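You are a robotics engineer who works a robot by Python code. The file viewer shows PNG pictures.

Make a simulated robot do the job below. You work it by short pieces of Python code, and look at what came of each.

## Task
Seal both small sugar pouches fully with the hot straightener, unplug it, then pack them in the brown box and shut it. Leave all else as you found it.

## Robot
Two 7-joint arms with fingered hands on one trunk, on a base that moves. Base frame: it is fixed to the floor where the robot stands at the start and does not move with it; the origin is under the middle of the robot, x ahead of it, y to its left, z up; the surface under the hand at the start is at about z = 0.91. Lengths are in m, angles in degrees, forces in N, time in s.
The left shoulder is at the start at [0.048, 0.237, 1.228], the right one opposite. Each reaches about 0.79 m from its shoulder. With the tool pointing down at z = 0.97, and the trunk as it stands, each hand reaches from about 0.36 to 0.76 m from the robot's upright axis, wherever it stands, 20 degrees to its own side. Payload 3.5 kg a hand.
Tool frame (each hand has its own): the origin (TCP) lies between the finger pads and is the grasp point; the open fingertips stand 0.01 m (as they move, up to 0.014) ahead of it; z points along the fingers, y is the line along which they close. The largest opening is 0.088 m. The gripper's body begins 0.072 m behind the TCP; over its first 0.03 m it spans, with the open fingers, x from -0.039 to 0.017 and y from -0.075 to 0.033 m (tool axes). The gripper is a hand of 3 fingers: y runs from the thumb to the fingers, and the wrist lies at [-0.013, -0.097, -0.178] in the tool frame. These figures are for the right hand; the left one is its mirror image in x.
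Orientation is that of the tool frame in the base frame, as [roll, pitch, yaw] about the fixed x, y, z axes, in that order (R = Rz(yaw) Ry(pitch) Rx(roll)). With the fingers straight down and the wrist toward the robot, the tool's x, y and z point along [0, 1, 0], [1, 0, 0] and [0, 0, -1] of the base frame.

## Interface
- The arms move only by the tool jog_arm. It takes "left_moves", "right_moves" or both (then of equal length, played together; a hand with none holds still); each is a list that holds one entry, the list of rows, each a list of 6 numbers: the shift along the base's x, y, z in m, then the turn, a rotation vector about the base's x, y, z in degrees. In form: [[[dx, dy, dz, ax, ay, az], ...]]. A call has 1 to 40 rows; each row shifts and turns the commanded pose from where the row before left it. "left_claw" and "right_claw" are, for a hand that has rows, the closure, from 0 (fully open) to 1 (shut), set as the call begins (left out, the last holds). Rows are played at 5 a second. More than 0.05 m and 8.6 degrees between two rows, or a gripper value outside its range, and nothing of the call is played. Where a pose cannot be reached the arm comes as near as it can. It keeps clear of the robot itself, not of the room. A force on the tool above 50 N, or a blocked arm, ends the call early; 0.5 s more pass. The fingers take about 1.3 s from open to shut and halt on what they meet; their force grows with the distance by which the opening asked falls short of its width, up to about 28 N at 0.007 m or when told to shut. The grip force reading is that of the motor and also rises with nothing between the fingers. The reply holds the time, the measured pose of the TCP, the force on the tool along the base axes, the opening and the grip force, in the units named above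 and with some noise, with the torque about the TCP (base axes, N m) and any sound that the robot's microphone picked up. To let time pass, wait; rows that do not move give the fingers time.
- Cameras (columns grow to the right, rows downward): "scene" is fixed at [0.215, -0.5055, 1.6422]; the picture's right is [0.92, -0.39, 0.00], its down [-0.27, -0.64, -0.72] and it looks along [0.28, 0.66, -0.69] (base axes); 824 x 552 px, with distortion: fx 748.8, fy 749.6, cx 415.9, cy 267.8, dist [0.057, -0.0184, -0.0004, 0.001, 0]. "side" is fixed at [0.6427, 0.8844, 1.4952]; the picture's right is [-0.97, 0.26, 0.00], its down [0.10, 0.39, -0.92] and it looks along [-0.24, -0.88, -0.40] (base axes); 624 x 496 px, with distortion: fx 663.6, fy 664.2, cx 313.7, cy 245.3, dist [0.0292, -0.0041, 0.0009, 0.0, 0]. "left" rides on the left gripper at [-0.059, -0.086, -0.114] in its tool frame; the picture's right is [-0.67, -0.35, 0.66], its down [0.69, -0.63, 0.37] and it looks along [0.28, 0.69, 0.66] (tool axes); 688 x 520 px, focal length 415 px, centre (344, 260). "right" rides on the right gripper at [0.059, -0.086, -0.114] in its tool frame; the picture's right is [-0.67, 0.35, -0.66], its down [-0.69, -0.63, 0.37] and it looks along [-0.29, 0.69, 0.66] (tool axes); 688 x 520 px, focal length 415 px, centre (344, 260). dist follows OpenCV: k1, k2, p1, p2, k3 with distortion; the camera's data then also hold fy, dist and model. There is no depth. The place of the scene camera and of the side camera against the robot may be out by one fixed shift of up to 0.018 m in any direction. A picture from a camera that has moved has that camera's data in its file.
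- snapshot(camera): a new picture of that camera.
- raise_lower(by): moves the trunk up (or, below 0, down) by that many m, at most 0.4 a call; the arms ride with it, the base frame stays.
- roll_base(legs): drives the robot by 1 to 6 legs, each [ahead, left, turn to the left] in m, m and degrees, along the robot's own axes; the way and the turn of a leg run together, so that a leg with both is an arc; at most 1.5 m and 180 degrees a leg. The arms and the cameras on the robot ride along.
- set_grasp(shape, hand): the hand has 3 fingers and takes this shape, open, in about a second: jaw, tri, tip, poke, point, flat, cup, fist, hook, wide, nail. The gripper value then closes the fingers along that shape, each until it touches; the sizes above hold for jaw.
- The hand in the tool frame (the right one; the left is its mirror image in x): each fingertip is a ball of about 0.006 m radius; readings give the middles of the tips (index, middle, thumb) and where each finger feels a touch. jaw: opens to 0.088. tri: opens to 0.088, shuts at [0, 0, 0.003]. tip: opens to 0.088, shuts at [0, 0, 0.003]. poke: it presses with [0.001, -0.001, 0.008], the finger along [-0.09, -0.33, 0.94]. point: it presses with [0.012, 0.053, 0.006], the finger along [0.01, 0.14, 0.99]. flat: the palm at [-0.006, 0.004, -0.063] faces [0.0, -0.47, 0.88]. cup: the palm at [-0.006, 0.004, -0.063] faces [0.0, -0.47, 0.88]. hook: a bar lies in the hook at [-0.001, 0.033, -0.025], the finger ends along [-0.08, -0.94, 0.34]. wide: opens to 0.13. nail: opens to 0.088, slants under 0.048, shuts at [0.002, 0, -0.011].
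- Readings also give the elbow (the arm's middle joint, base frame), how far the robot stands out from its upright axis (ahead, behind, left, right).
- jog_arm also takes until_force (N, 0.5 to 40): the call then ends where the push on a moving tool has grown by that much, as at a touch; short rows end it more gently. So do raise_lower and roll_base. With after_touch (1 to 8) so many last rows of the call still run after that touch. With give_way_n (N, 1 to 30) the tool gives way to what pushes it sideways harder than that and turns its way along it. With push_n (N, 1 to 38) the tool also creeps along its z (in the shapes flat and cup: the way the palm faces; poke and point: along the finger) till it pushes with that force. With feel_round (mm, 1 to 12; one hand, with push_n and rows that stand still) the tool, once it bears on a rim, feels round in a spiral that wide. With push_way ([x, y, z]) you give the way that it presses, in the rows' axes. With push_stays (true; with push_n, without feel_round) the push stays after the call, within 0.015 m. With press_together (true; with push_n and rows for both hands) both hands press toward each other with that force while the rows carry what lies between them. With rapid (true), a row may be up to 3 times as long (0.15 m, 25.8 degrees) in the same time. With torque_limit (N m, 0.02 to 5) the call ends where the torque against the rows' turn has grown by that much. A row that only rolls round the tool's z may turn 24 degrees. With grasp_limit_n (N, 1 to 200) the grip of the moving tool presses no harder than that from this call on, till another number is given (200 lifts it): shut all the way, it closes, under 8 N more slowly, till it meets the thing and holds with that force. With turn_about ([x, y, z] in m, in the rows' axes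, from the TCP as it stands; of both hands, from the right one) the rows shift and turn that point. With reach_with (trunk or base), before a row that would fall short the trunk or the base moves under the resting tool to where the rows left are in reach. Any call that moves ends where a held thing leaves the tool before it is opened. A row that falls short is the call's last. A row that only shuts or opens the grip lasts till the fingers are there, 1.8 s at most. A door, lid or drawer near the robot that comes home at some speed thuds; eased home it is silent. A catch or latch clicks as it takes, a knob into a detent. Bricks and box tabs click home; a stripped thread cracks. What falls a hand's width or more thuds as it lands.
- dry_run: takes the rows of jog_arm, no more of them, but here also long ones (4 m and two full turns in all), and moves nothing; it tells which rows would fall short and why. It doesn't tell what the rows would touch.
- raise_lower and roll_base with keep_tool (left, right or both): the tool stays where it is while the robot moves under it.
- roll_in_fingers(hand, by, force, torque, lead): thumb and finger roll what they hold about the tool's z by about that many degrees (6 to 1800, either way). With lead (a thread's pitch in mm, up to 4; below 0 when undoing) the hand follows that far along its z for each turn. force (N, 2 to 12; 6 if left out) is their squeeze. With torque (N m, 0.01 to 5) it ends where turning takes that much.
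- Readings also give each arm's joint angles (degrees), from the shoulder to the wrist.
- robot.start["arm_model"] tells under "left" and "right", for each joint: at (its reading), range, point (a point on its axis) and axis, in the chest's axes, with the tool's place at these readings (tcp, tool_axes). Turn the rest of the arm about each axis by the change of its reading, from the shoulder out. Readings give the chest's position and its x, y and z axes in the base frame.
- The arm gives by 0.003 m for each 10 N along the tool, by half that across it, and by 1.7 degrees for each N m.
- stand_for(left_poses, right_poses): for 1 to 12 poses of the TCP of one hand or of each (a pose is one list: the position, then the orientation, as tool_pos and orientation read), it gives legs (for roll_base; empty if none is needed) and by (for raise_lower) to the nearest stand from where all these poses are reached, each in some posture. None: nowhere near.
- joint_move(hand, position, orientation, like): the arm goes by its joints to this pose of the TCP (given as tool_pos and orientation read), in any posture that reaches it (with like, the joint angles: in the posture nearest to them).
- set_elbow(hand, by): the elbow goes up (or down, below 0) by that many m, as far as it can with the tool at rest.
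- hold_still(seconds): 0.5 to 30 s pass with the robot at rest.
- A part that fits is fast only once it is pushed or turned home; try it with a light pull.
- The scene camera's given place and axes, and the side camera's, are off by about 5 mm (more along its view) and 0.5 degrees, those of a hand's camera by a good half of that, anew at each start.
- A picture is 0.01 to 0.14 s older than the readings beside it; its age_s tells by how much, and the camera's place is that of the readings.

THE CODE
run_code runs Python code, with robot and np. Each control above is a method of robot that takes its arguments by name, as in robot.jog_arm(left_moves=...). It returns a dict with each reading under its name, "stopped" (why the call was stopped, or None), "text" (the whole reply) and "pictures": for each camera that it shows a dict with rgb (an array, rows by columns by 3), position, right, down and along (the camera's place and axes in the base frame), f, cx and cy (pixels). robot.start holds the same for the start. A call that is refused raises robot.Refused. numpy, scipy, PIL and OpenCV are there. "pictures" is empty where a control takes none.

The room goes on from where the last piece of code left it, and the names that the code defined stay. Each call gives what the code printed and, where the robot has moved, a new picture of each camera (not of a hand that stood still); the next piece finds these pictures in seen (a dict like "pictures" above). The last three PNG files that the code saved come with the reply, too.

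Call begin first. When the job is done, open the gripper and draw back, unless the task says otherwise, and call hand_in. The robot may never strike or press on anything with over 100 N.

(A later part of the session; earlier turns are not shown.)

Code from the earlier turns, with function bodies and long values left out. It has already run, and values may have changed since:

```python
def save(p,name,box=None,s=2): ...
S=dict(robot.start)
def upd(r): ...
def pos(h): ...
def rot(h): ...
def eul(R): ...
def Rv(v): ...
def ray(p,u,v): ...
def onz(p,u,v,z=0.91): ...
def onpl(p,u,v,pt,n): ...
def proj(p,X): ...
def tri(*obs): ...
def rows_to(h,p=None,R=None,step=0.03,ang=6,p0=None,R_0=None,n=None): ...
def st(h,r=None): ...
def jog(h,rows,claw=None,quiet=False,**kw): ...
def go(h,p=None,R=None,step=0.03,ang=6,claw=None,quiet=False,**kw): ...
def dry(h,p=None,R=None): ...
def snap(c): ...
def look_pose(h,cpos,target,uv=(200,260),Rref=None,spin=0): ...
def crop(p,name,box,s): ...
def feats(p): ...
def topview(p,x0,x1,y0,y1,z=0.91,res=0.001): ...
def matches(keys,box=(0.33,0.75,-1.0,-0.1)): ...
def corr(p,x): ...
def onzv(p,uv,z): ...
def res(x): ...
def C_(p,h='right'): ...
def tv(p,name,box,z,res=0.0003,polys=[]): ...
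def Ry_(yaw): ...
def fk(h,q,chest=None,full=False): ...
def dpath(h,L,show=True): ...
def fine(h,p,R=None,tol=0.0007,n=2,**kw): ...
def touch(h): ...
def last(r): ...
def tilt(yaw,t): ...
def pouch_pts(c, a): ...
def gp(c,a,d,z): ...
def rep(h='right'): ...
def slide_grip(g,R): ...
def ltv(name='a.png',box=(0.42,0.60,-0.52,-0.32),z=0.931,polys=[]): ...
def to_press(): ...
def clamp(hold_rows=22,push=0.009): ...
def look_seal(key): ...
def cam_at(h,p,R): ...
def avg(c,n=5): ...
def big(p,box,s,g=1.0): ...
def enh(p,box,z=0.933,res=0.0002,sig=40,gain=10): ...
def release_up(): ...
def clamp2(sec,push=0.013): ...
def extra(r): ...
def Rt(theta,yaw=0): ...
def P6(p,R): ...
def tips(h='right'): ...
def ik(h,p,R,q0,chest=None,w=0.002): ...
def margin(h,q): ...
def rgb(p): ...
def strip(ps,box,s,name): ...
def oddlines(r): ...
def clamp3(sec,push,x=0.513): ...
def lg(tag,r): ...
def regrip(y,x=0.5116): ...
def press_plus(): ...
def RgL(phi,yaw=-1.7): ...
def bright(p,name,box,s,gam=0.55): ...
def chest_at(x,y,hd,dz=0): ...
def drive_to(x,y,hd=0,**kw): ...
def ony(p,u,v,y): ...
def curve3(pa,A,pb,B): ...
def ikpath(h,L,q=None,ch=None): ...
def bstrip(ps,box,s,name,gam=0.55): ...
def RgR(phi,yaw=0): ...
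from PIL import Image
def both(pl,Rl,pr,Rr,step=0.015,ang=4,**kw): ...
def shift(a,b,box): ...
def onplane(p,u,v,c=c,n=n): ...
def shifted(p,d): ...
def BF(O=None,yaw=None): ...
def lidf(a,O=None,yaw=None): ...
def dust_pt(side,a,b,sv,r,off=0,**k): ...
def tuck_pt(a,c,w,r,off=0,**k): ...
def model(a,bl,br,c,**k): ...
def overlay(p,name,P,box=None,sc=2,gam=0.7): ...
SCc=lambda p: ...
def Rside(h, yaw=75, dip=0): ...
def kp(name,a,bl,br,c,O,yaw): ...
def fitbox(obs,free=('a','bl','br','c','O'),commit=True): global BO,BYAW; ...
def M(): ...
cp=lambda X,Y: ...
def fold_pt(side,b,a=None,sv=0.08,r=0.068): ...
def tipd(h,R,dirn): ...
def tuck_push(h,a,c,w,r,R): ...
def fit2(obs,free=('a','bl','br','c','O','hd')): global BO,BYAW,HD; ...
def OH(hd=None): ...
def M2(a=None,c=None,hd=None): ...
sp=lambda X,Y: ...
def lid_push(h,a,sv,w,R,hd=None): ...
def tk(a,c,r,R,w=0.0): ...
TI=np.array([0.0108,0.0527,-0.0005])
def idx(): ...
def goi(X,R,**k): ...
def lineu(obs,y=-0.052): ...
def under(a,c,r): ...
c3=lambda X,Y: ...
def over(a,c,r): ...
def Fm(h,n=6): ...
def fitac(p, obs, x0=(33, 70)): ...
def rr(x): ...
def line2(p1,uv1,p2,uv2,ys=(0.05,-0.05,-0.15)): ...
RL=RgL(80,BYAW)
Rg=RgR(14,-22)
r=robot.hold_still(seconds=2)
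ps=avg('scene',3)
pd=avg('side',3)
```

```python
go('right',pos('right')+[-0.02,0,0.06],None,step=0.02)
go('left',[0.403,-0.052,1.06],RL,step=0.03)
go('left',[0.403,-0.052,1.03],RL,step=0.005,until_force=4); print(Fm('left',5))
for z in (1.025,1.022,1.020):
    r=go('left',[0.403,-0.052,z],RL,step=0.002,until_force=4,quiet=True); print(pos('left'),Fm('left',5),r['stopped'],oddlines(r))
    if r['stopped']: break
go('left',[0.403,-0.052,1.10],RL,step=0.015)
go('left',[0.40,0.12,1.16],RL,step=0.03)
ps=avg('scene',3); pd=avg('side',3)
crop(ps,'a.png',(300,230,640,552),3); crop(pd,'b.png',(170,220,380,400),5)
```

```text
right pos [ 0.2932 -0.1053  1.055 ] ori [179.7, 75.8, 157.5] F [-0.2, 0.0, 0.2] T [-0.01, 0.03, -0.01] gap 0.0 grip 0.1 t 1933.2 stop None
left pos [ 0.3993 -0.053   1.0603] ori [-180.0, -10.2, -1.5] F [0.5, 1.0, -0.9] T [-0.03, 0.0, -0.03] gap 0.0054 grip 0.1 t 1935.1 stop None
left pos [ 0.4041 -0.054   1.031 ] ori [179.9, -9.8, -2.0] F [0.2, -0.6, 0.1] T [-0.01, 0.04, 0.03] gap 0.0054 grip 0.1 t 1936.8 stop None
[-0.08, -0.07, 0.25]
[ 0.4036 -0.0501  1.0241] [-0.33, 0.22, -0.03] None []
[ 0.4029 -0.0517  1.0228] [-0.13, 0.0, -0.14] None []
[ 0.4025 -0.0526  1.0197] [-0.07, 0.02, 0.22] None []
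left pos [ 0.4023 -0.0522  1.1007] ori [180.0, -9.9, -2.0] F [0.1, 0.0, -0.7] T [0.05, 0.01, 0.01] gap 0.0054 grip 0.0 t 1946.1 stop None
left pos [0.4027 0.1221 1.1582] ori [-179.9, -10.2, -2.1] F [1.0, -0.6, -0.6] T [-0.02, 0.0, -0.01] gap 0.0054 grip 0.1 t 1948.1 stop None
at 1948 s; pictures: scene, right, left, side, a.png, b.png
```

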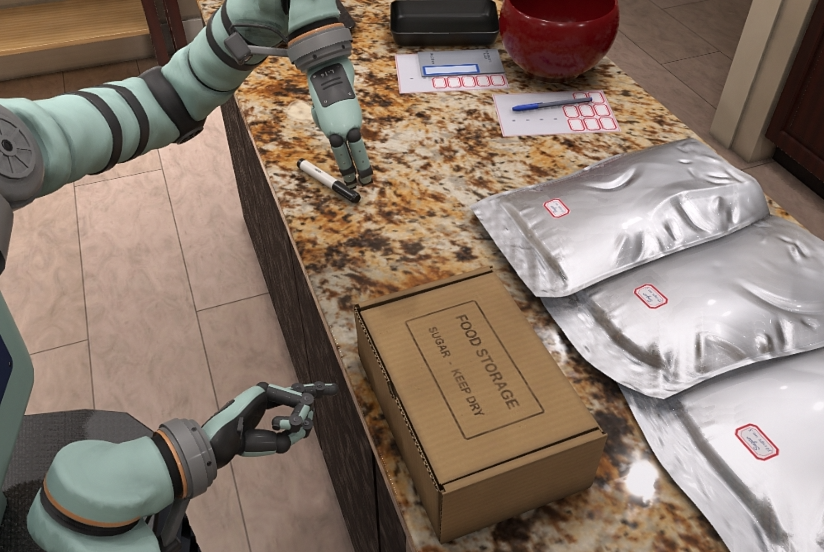

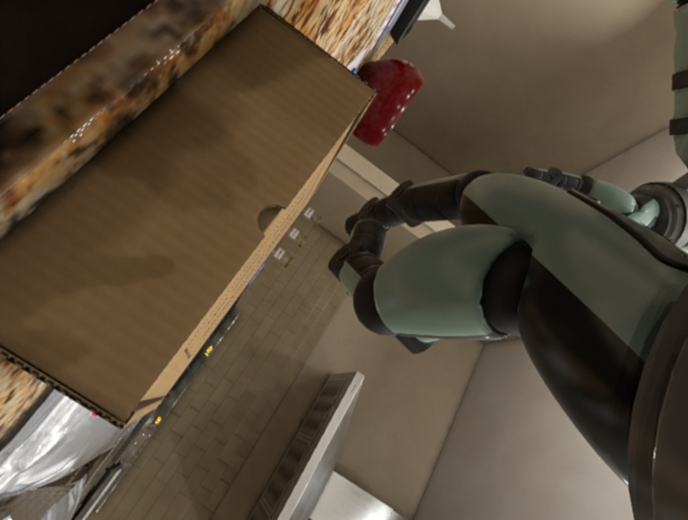

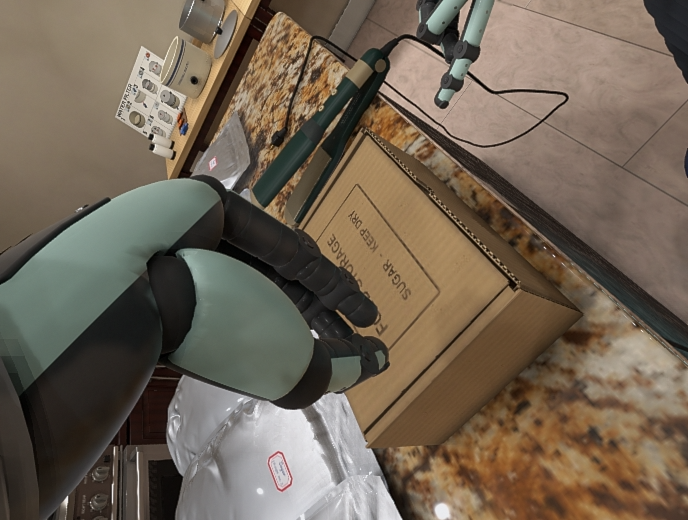

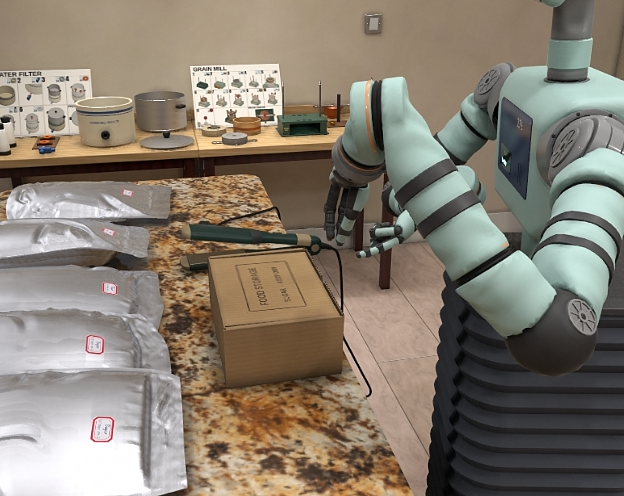

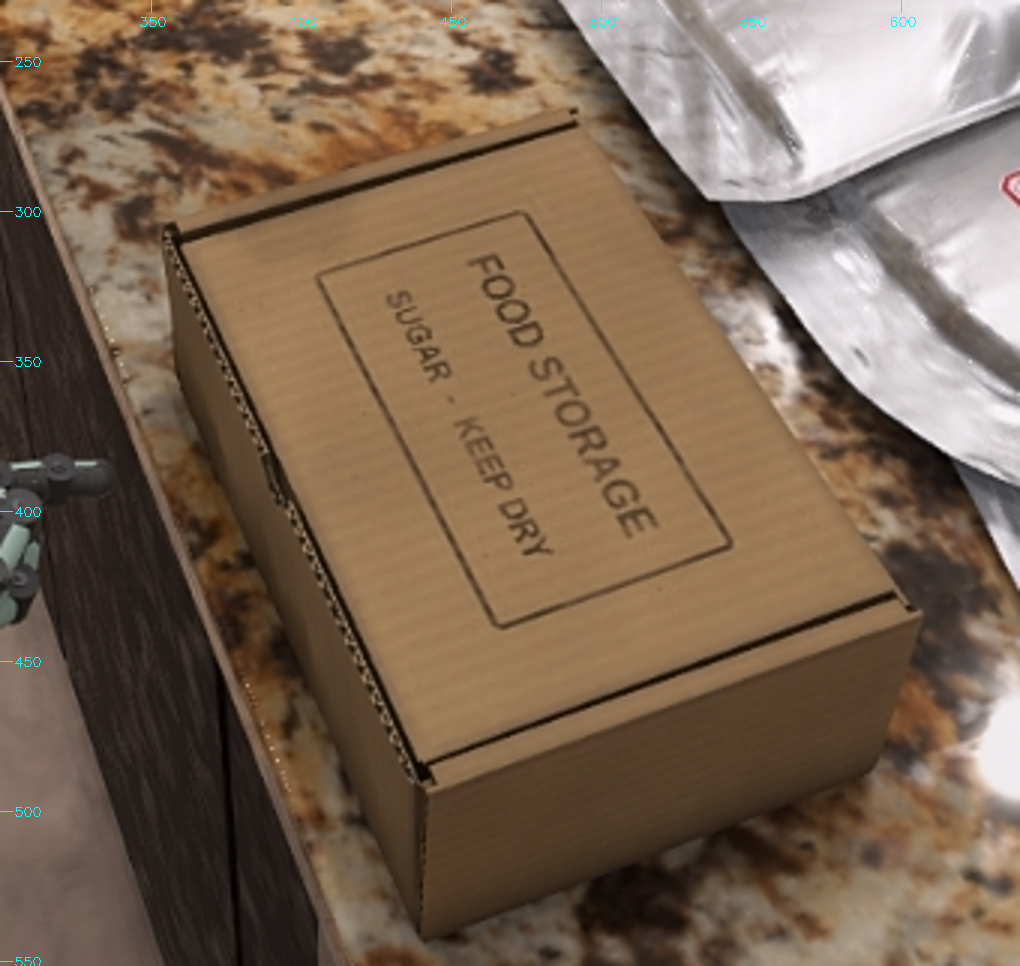

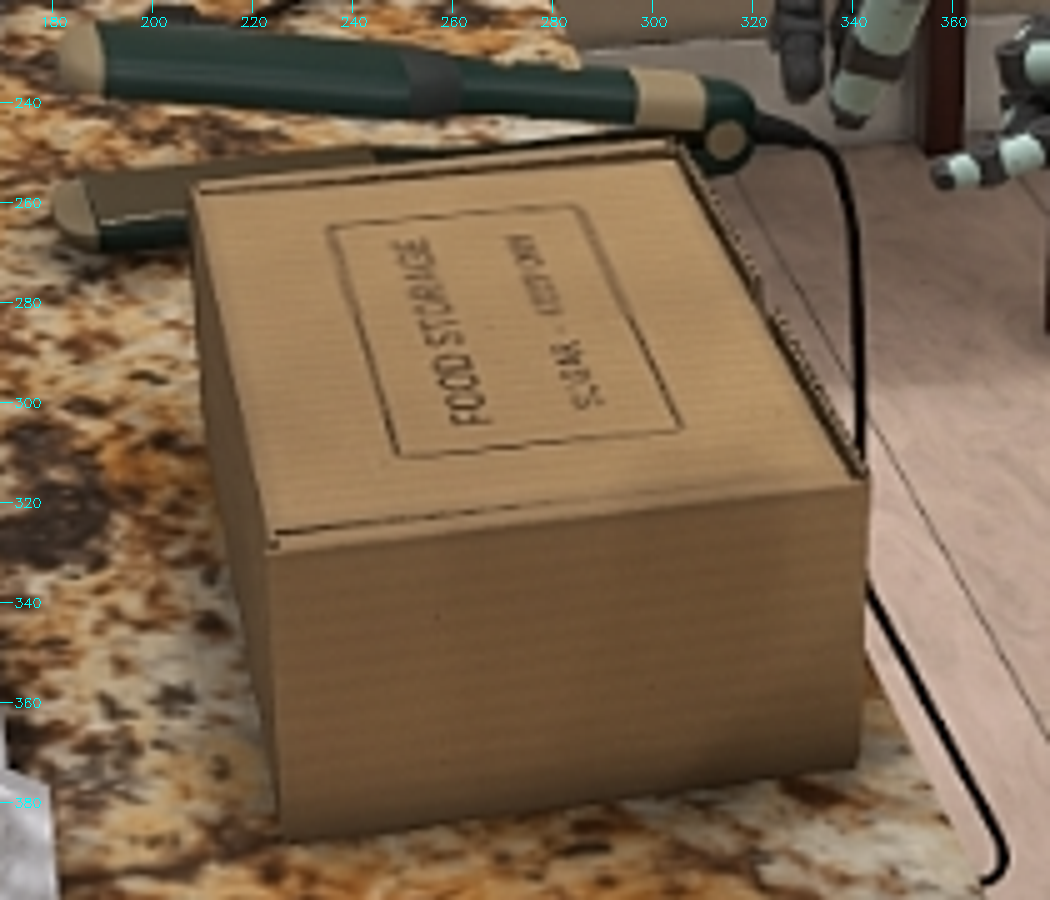

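```python
go('right',pos('right')+[-0.01,-0.02,0.12],None,step=0.025)
upd(robot.set_grasp(shape='jaw',hand='right'))
jog('right',[[0]*6]*2,claw=0.0)
go('left',[0.36,0.16,1.19],RL,step=0.03,claw=0.0)
r=robot.hold_still(seconds=15); upd(r); print(oddlines(r))
ps=avg('scene',3); pd=avg('side',3)
s0=robot.start['pictures']
Image.fromarray(np.vstack([s0['scene']['rgb'],ps['rgb']])).save('a.png')
Image.fromarray(np.hstack([s0['side']['rgb'],pd['rgb']])).resize((1872,744),Image.BICUBIC).save('b.png')
crop(pd,'c.png',(160,180,400,410),4)
st('left');st('right')
```

```text
right pos [ 0.2864 -0.1179  1.131 ] ori [179.6, 76.0, 157.3] F [-0.2, -0.7, -1.1] T [0.02, -0.01, 0.01] gap 0.0 grip 0.1 t 1949.5 stop None
right pos [ 0.2867 -0.1185  1.1313] ori [179.1, 76.2, 156.8] F [-0.7, 0.8, -0.4] T [-0.01, -0.02, 0.01] gap 0.0826 grip 0.1 t 1951.0 stop None
left pos [0.3587 0.1605 1.1908] ori [-179.9, -10.3, -2.2] F [0.0, -0.9, -0.1] T [0.0, 0.01, 0.0] gap 0.079 grip 0.0 t 1952.1 stop None
[]
left pos [0.3587 0.1604 1.1903] ori [-179.9, -10.1, -2.1] F [0.0, 0.0, -0.2] T [0.03, 0.02, 0.04] gap 0.085 grip 0.0 t 1967.2 stop None
right pos [ 0.2866 -0.1184  1.1313] ori [178.7, 76.2, 156.4] F [-0.6, -0.5, -0.3] T [0.03, 0.02, -0.01] gap 0.0826 grip 0.0 t 1967.2 stop None
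at 1967 s; pictures: scene, right, left, side, a.png, b.png, c.png
```

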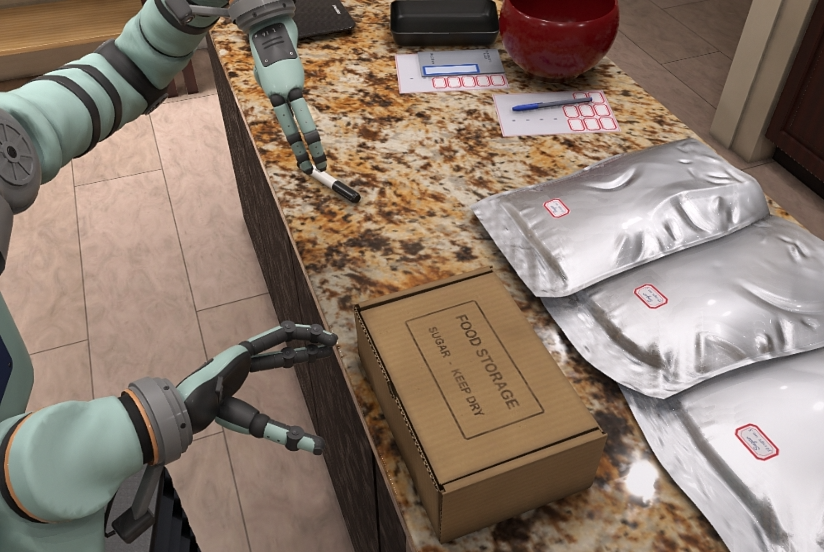

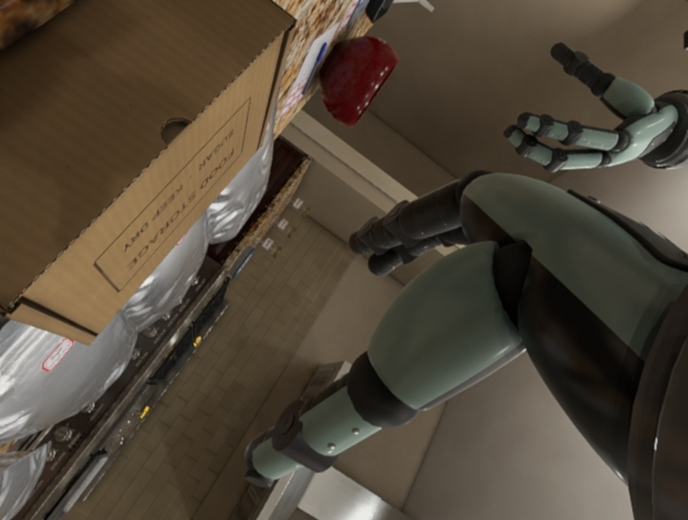

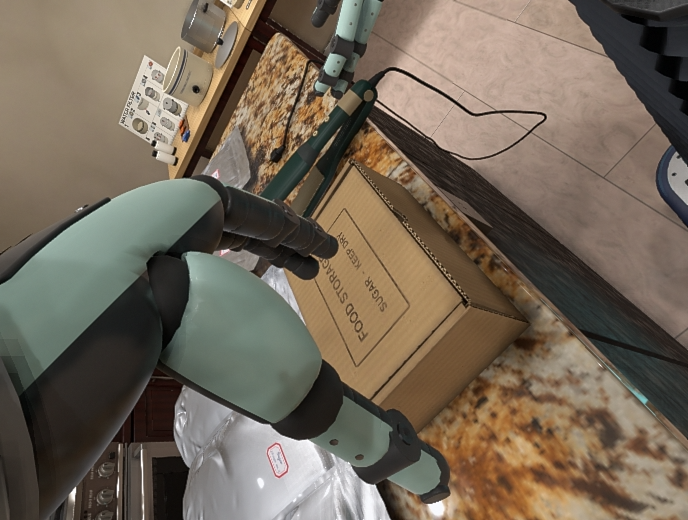

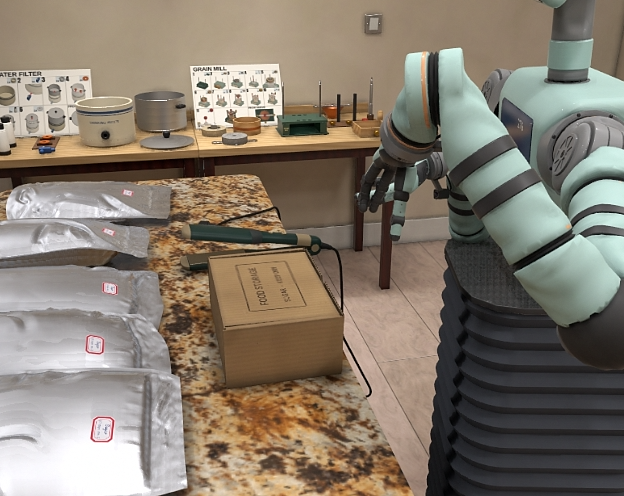

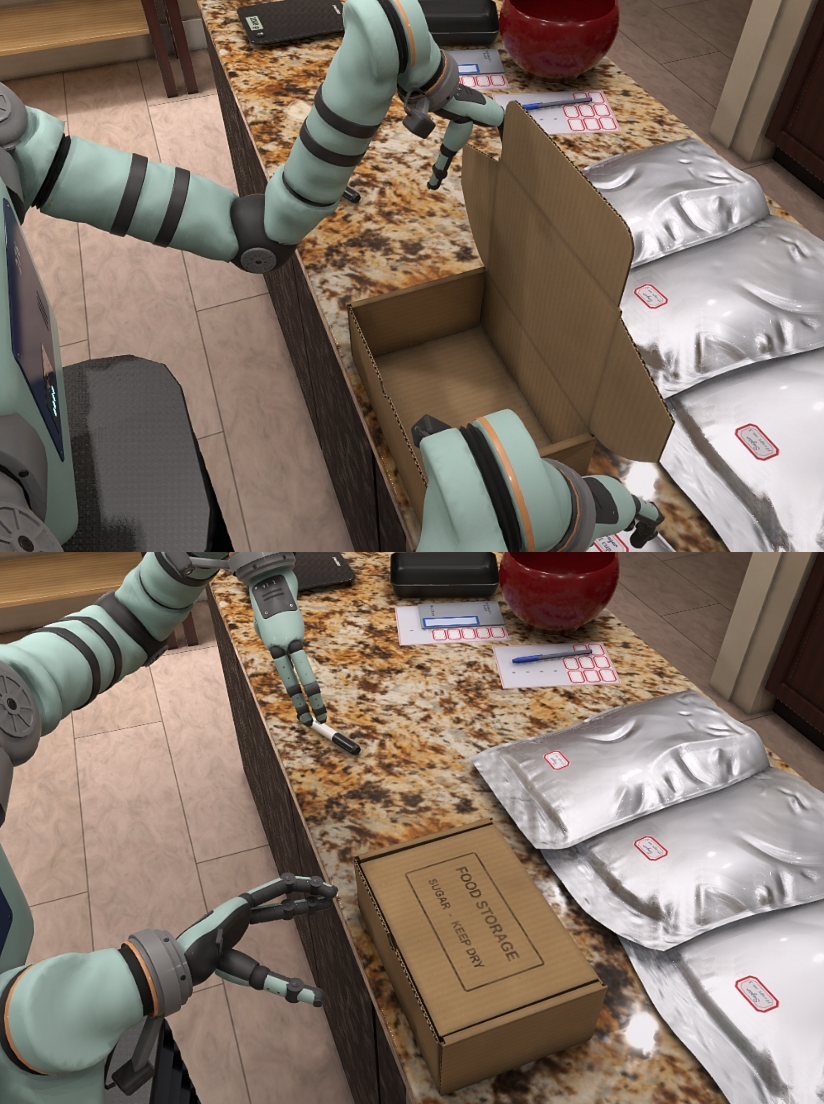

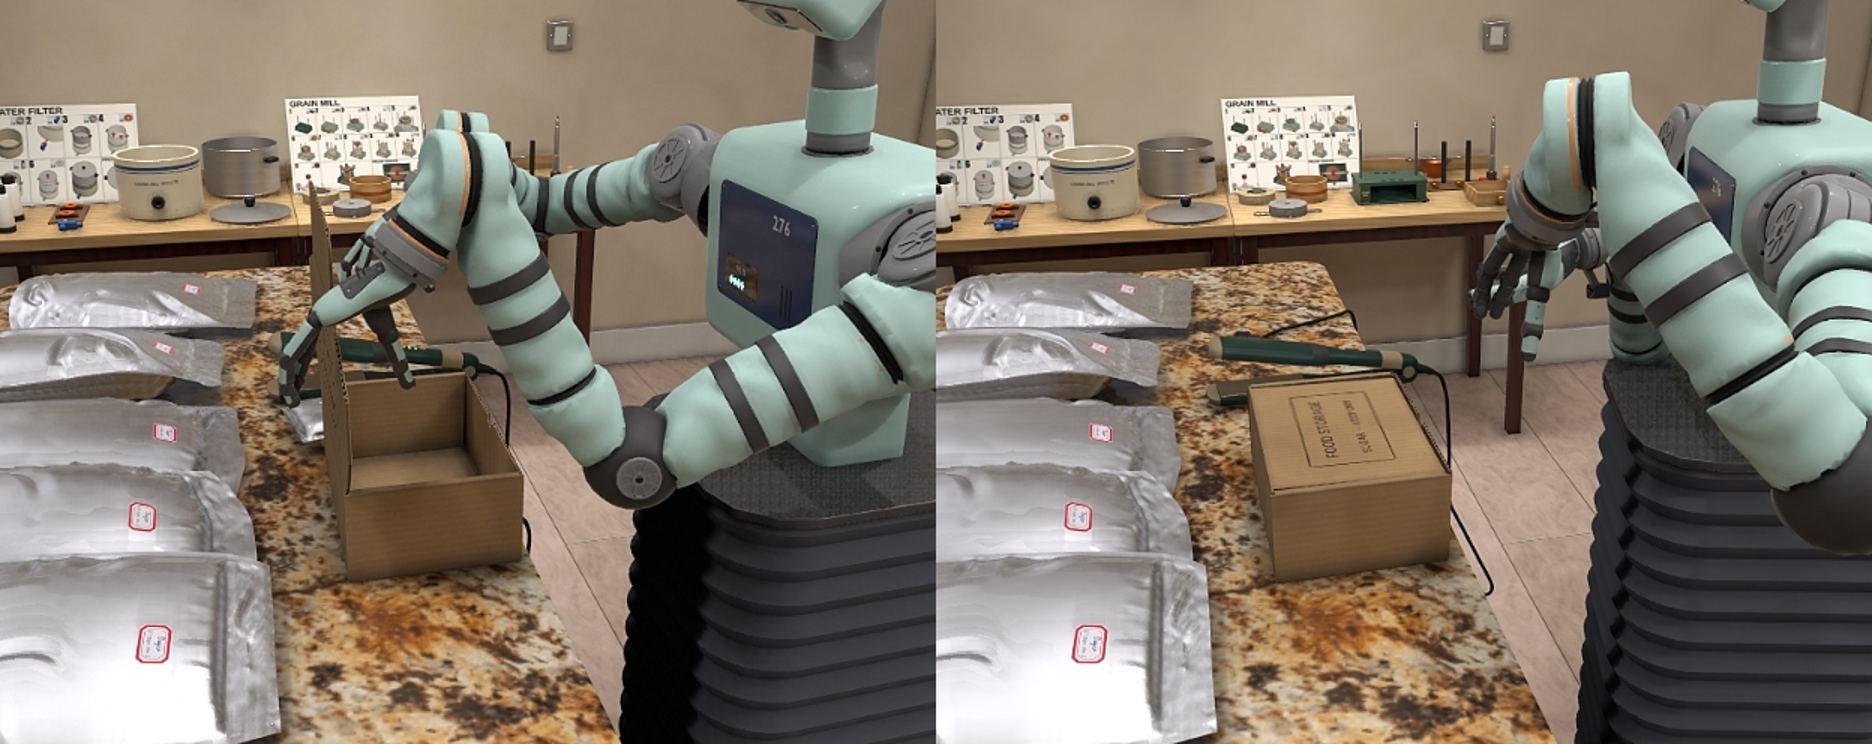

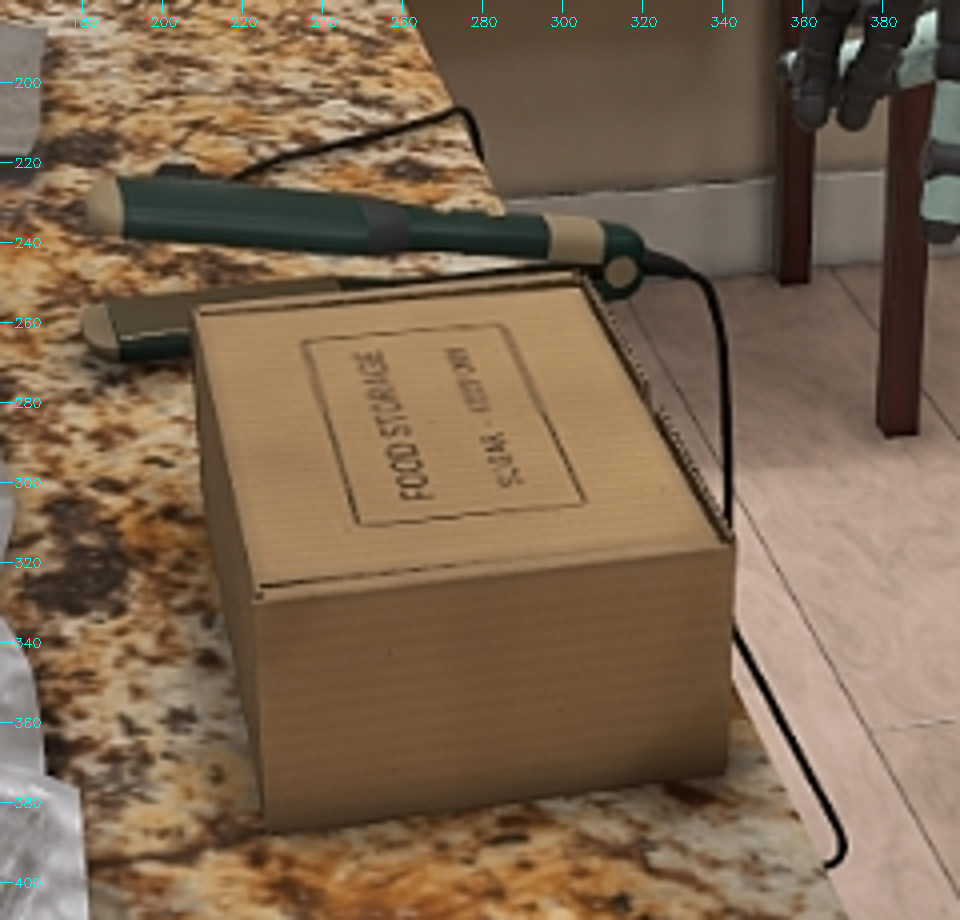

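Request:
hand_in()

```text
Handed in.
```

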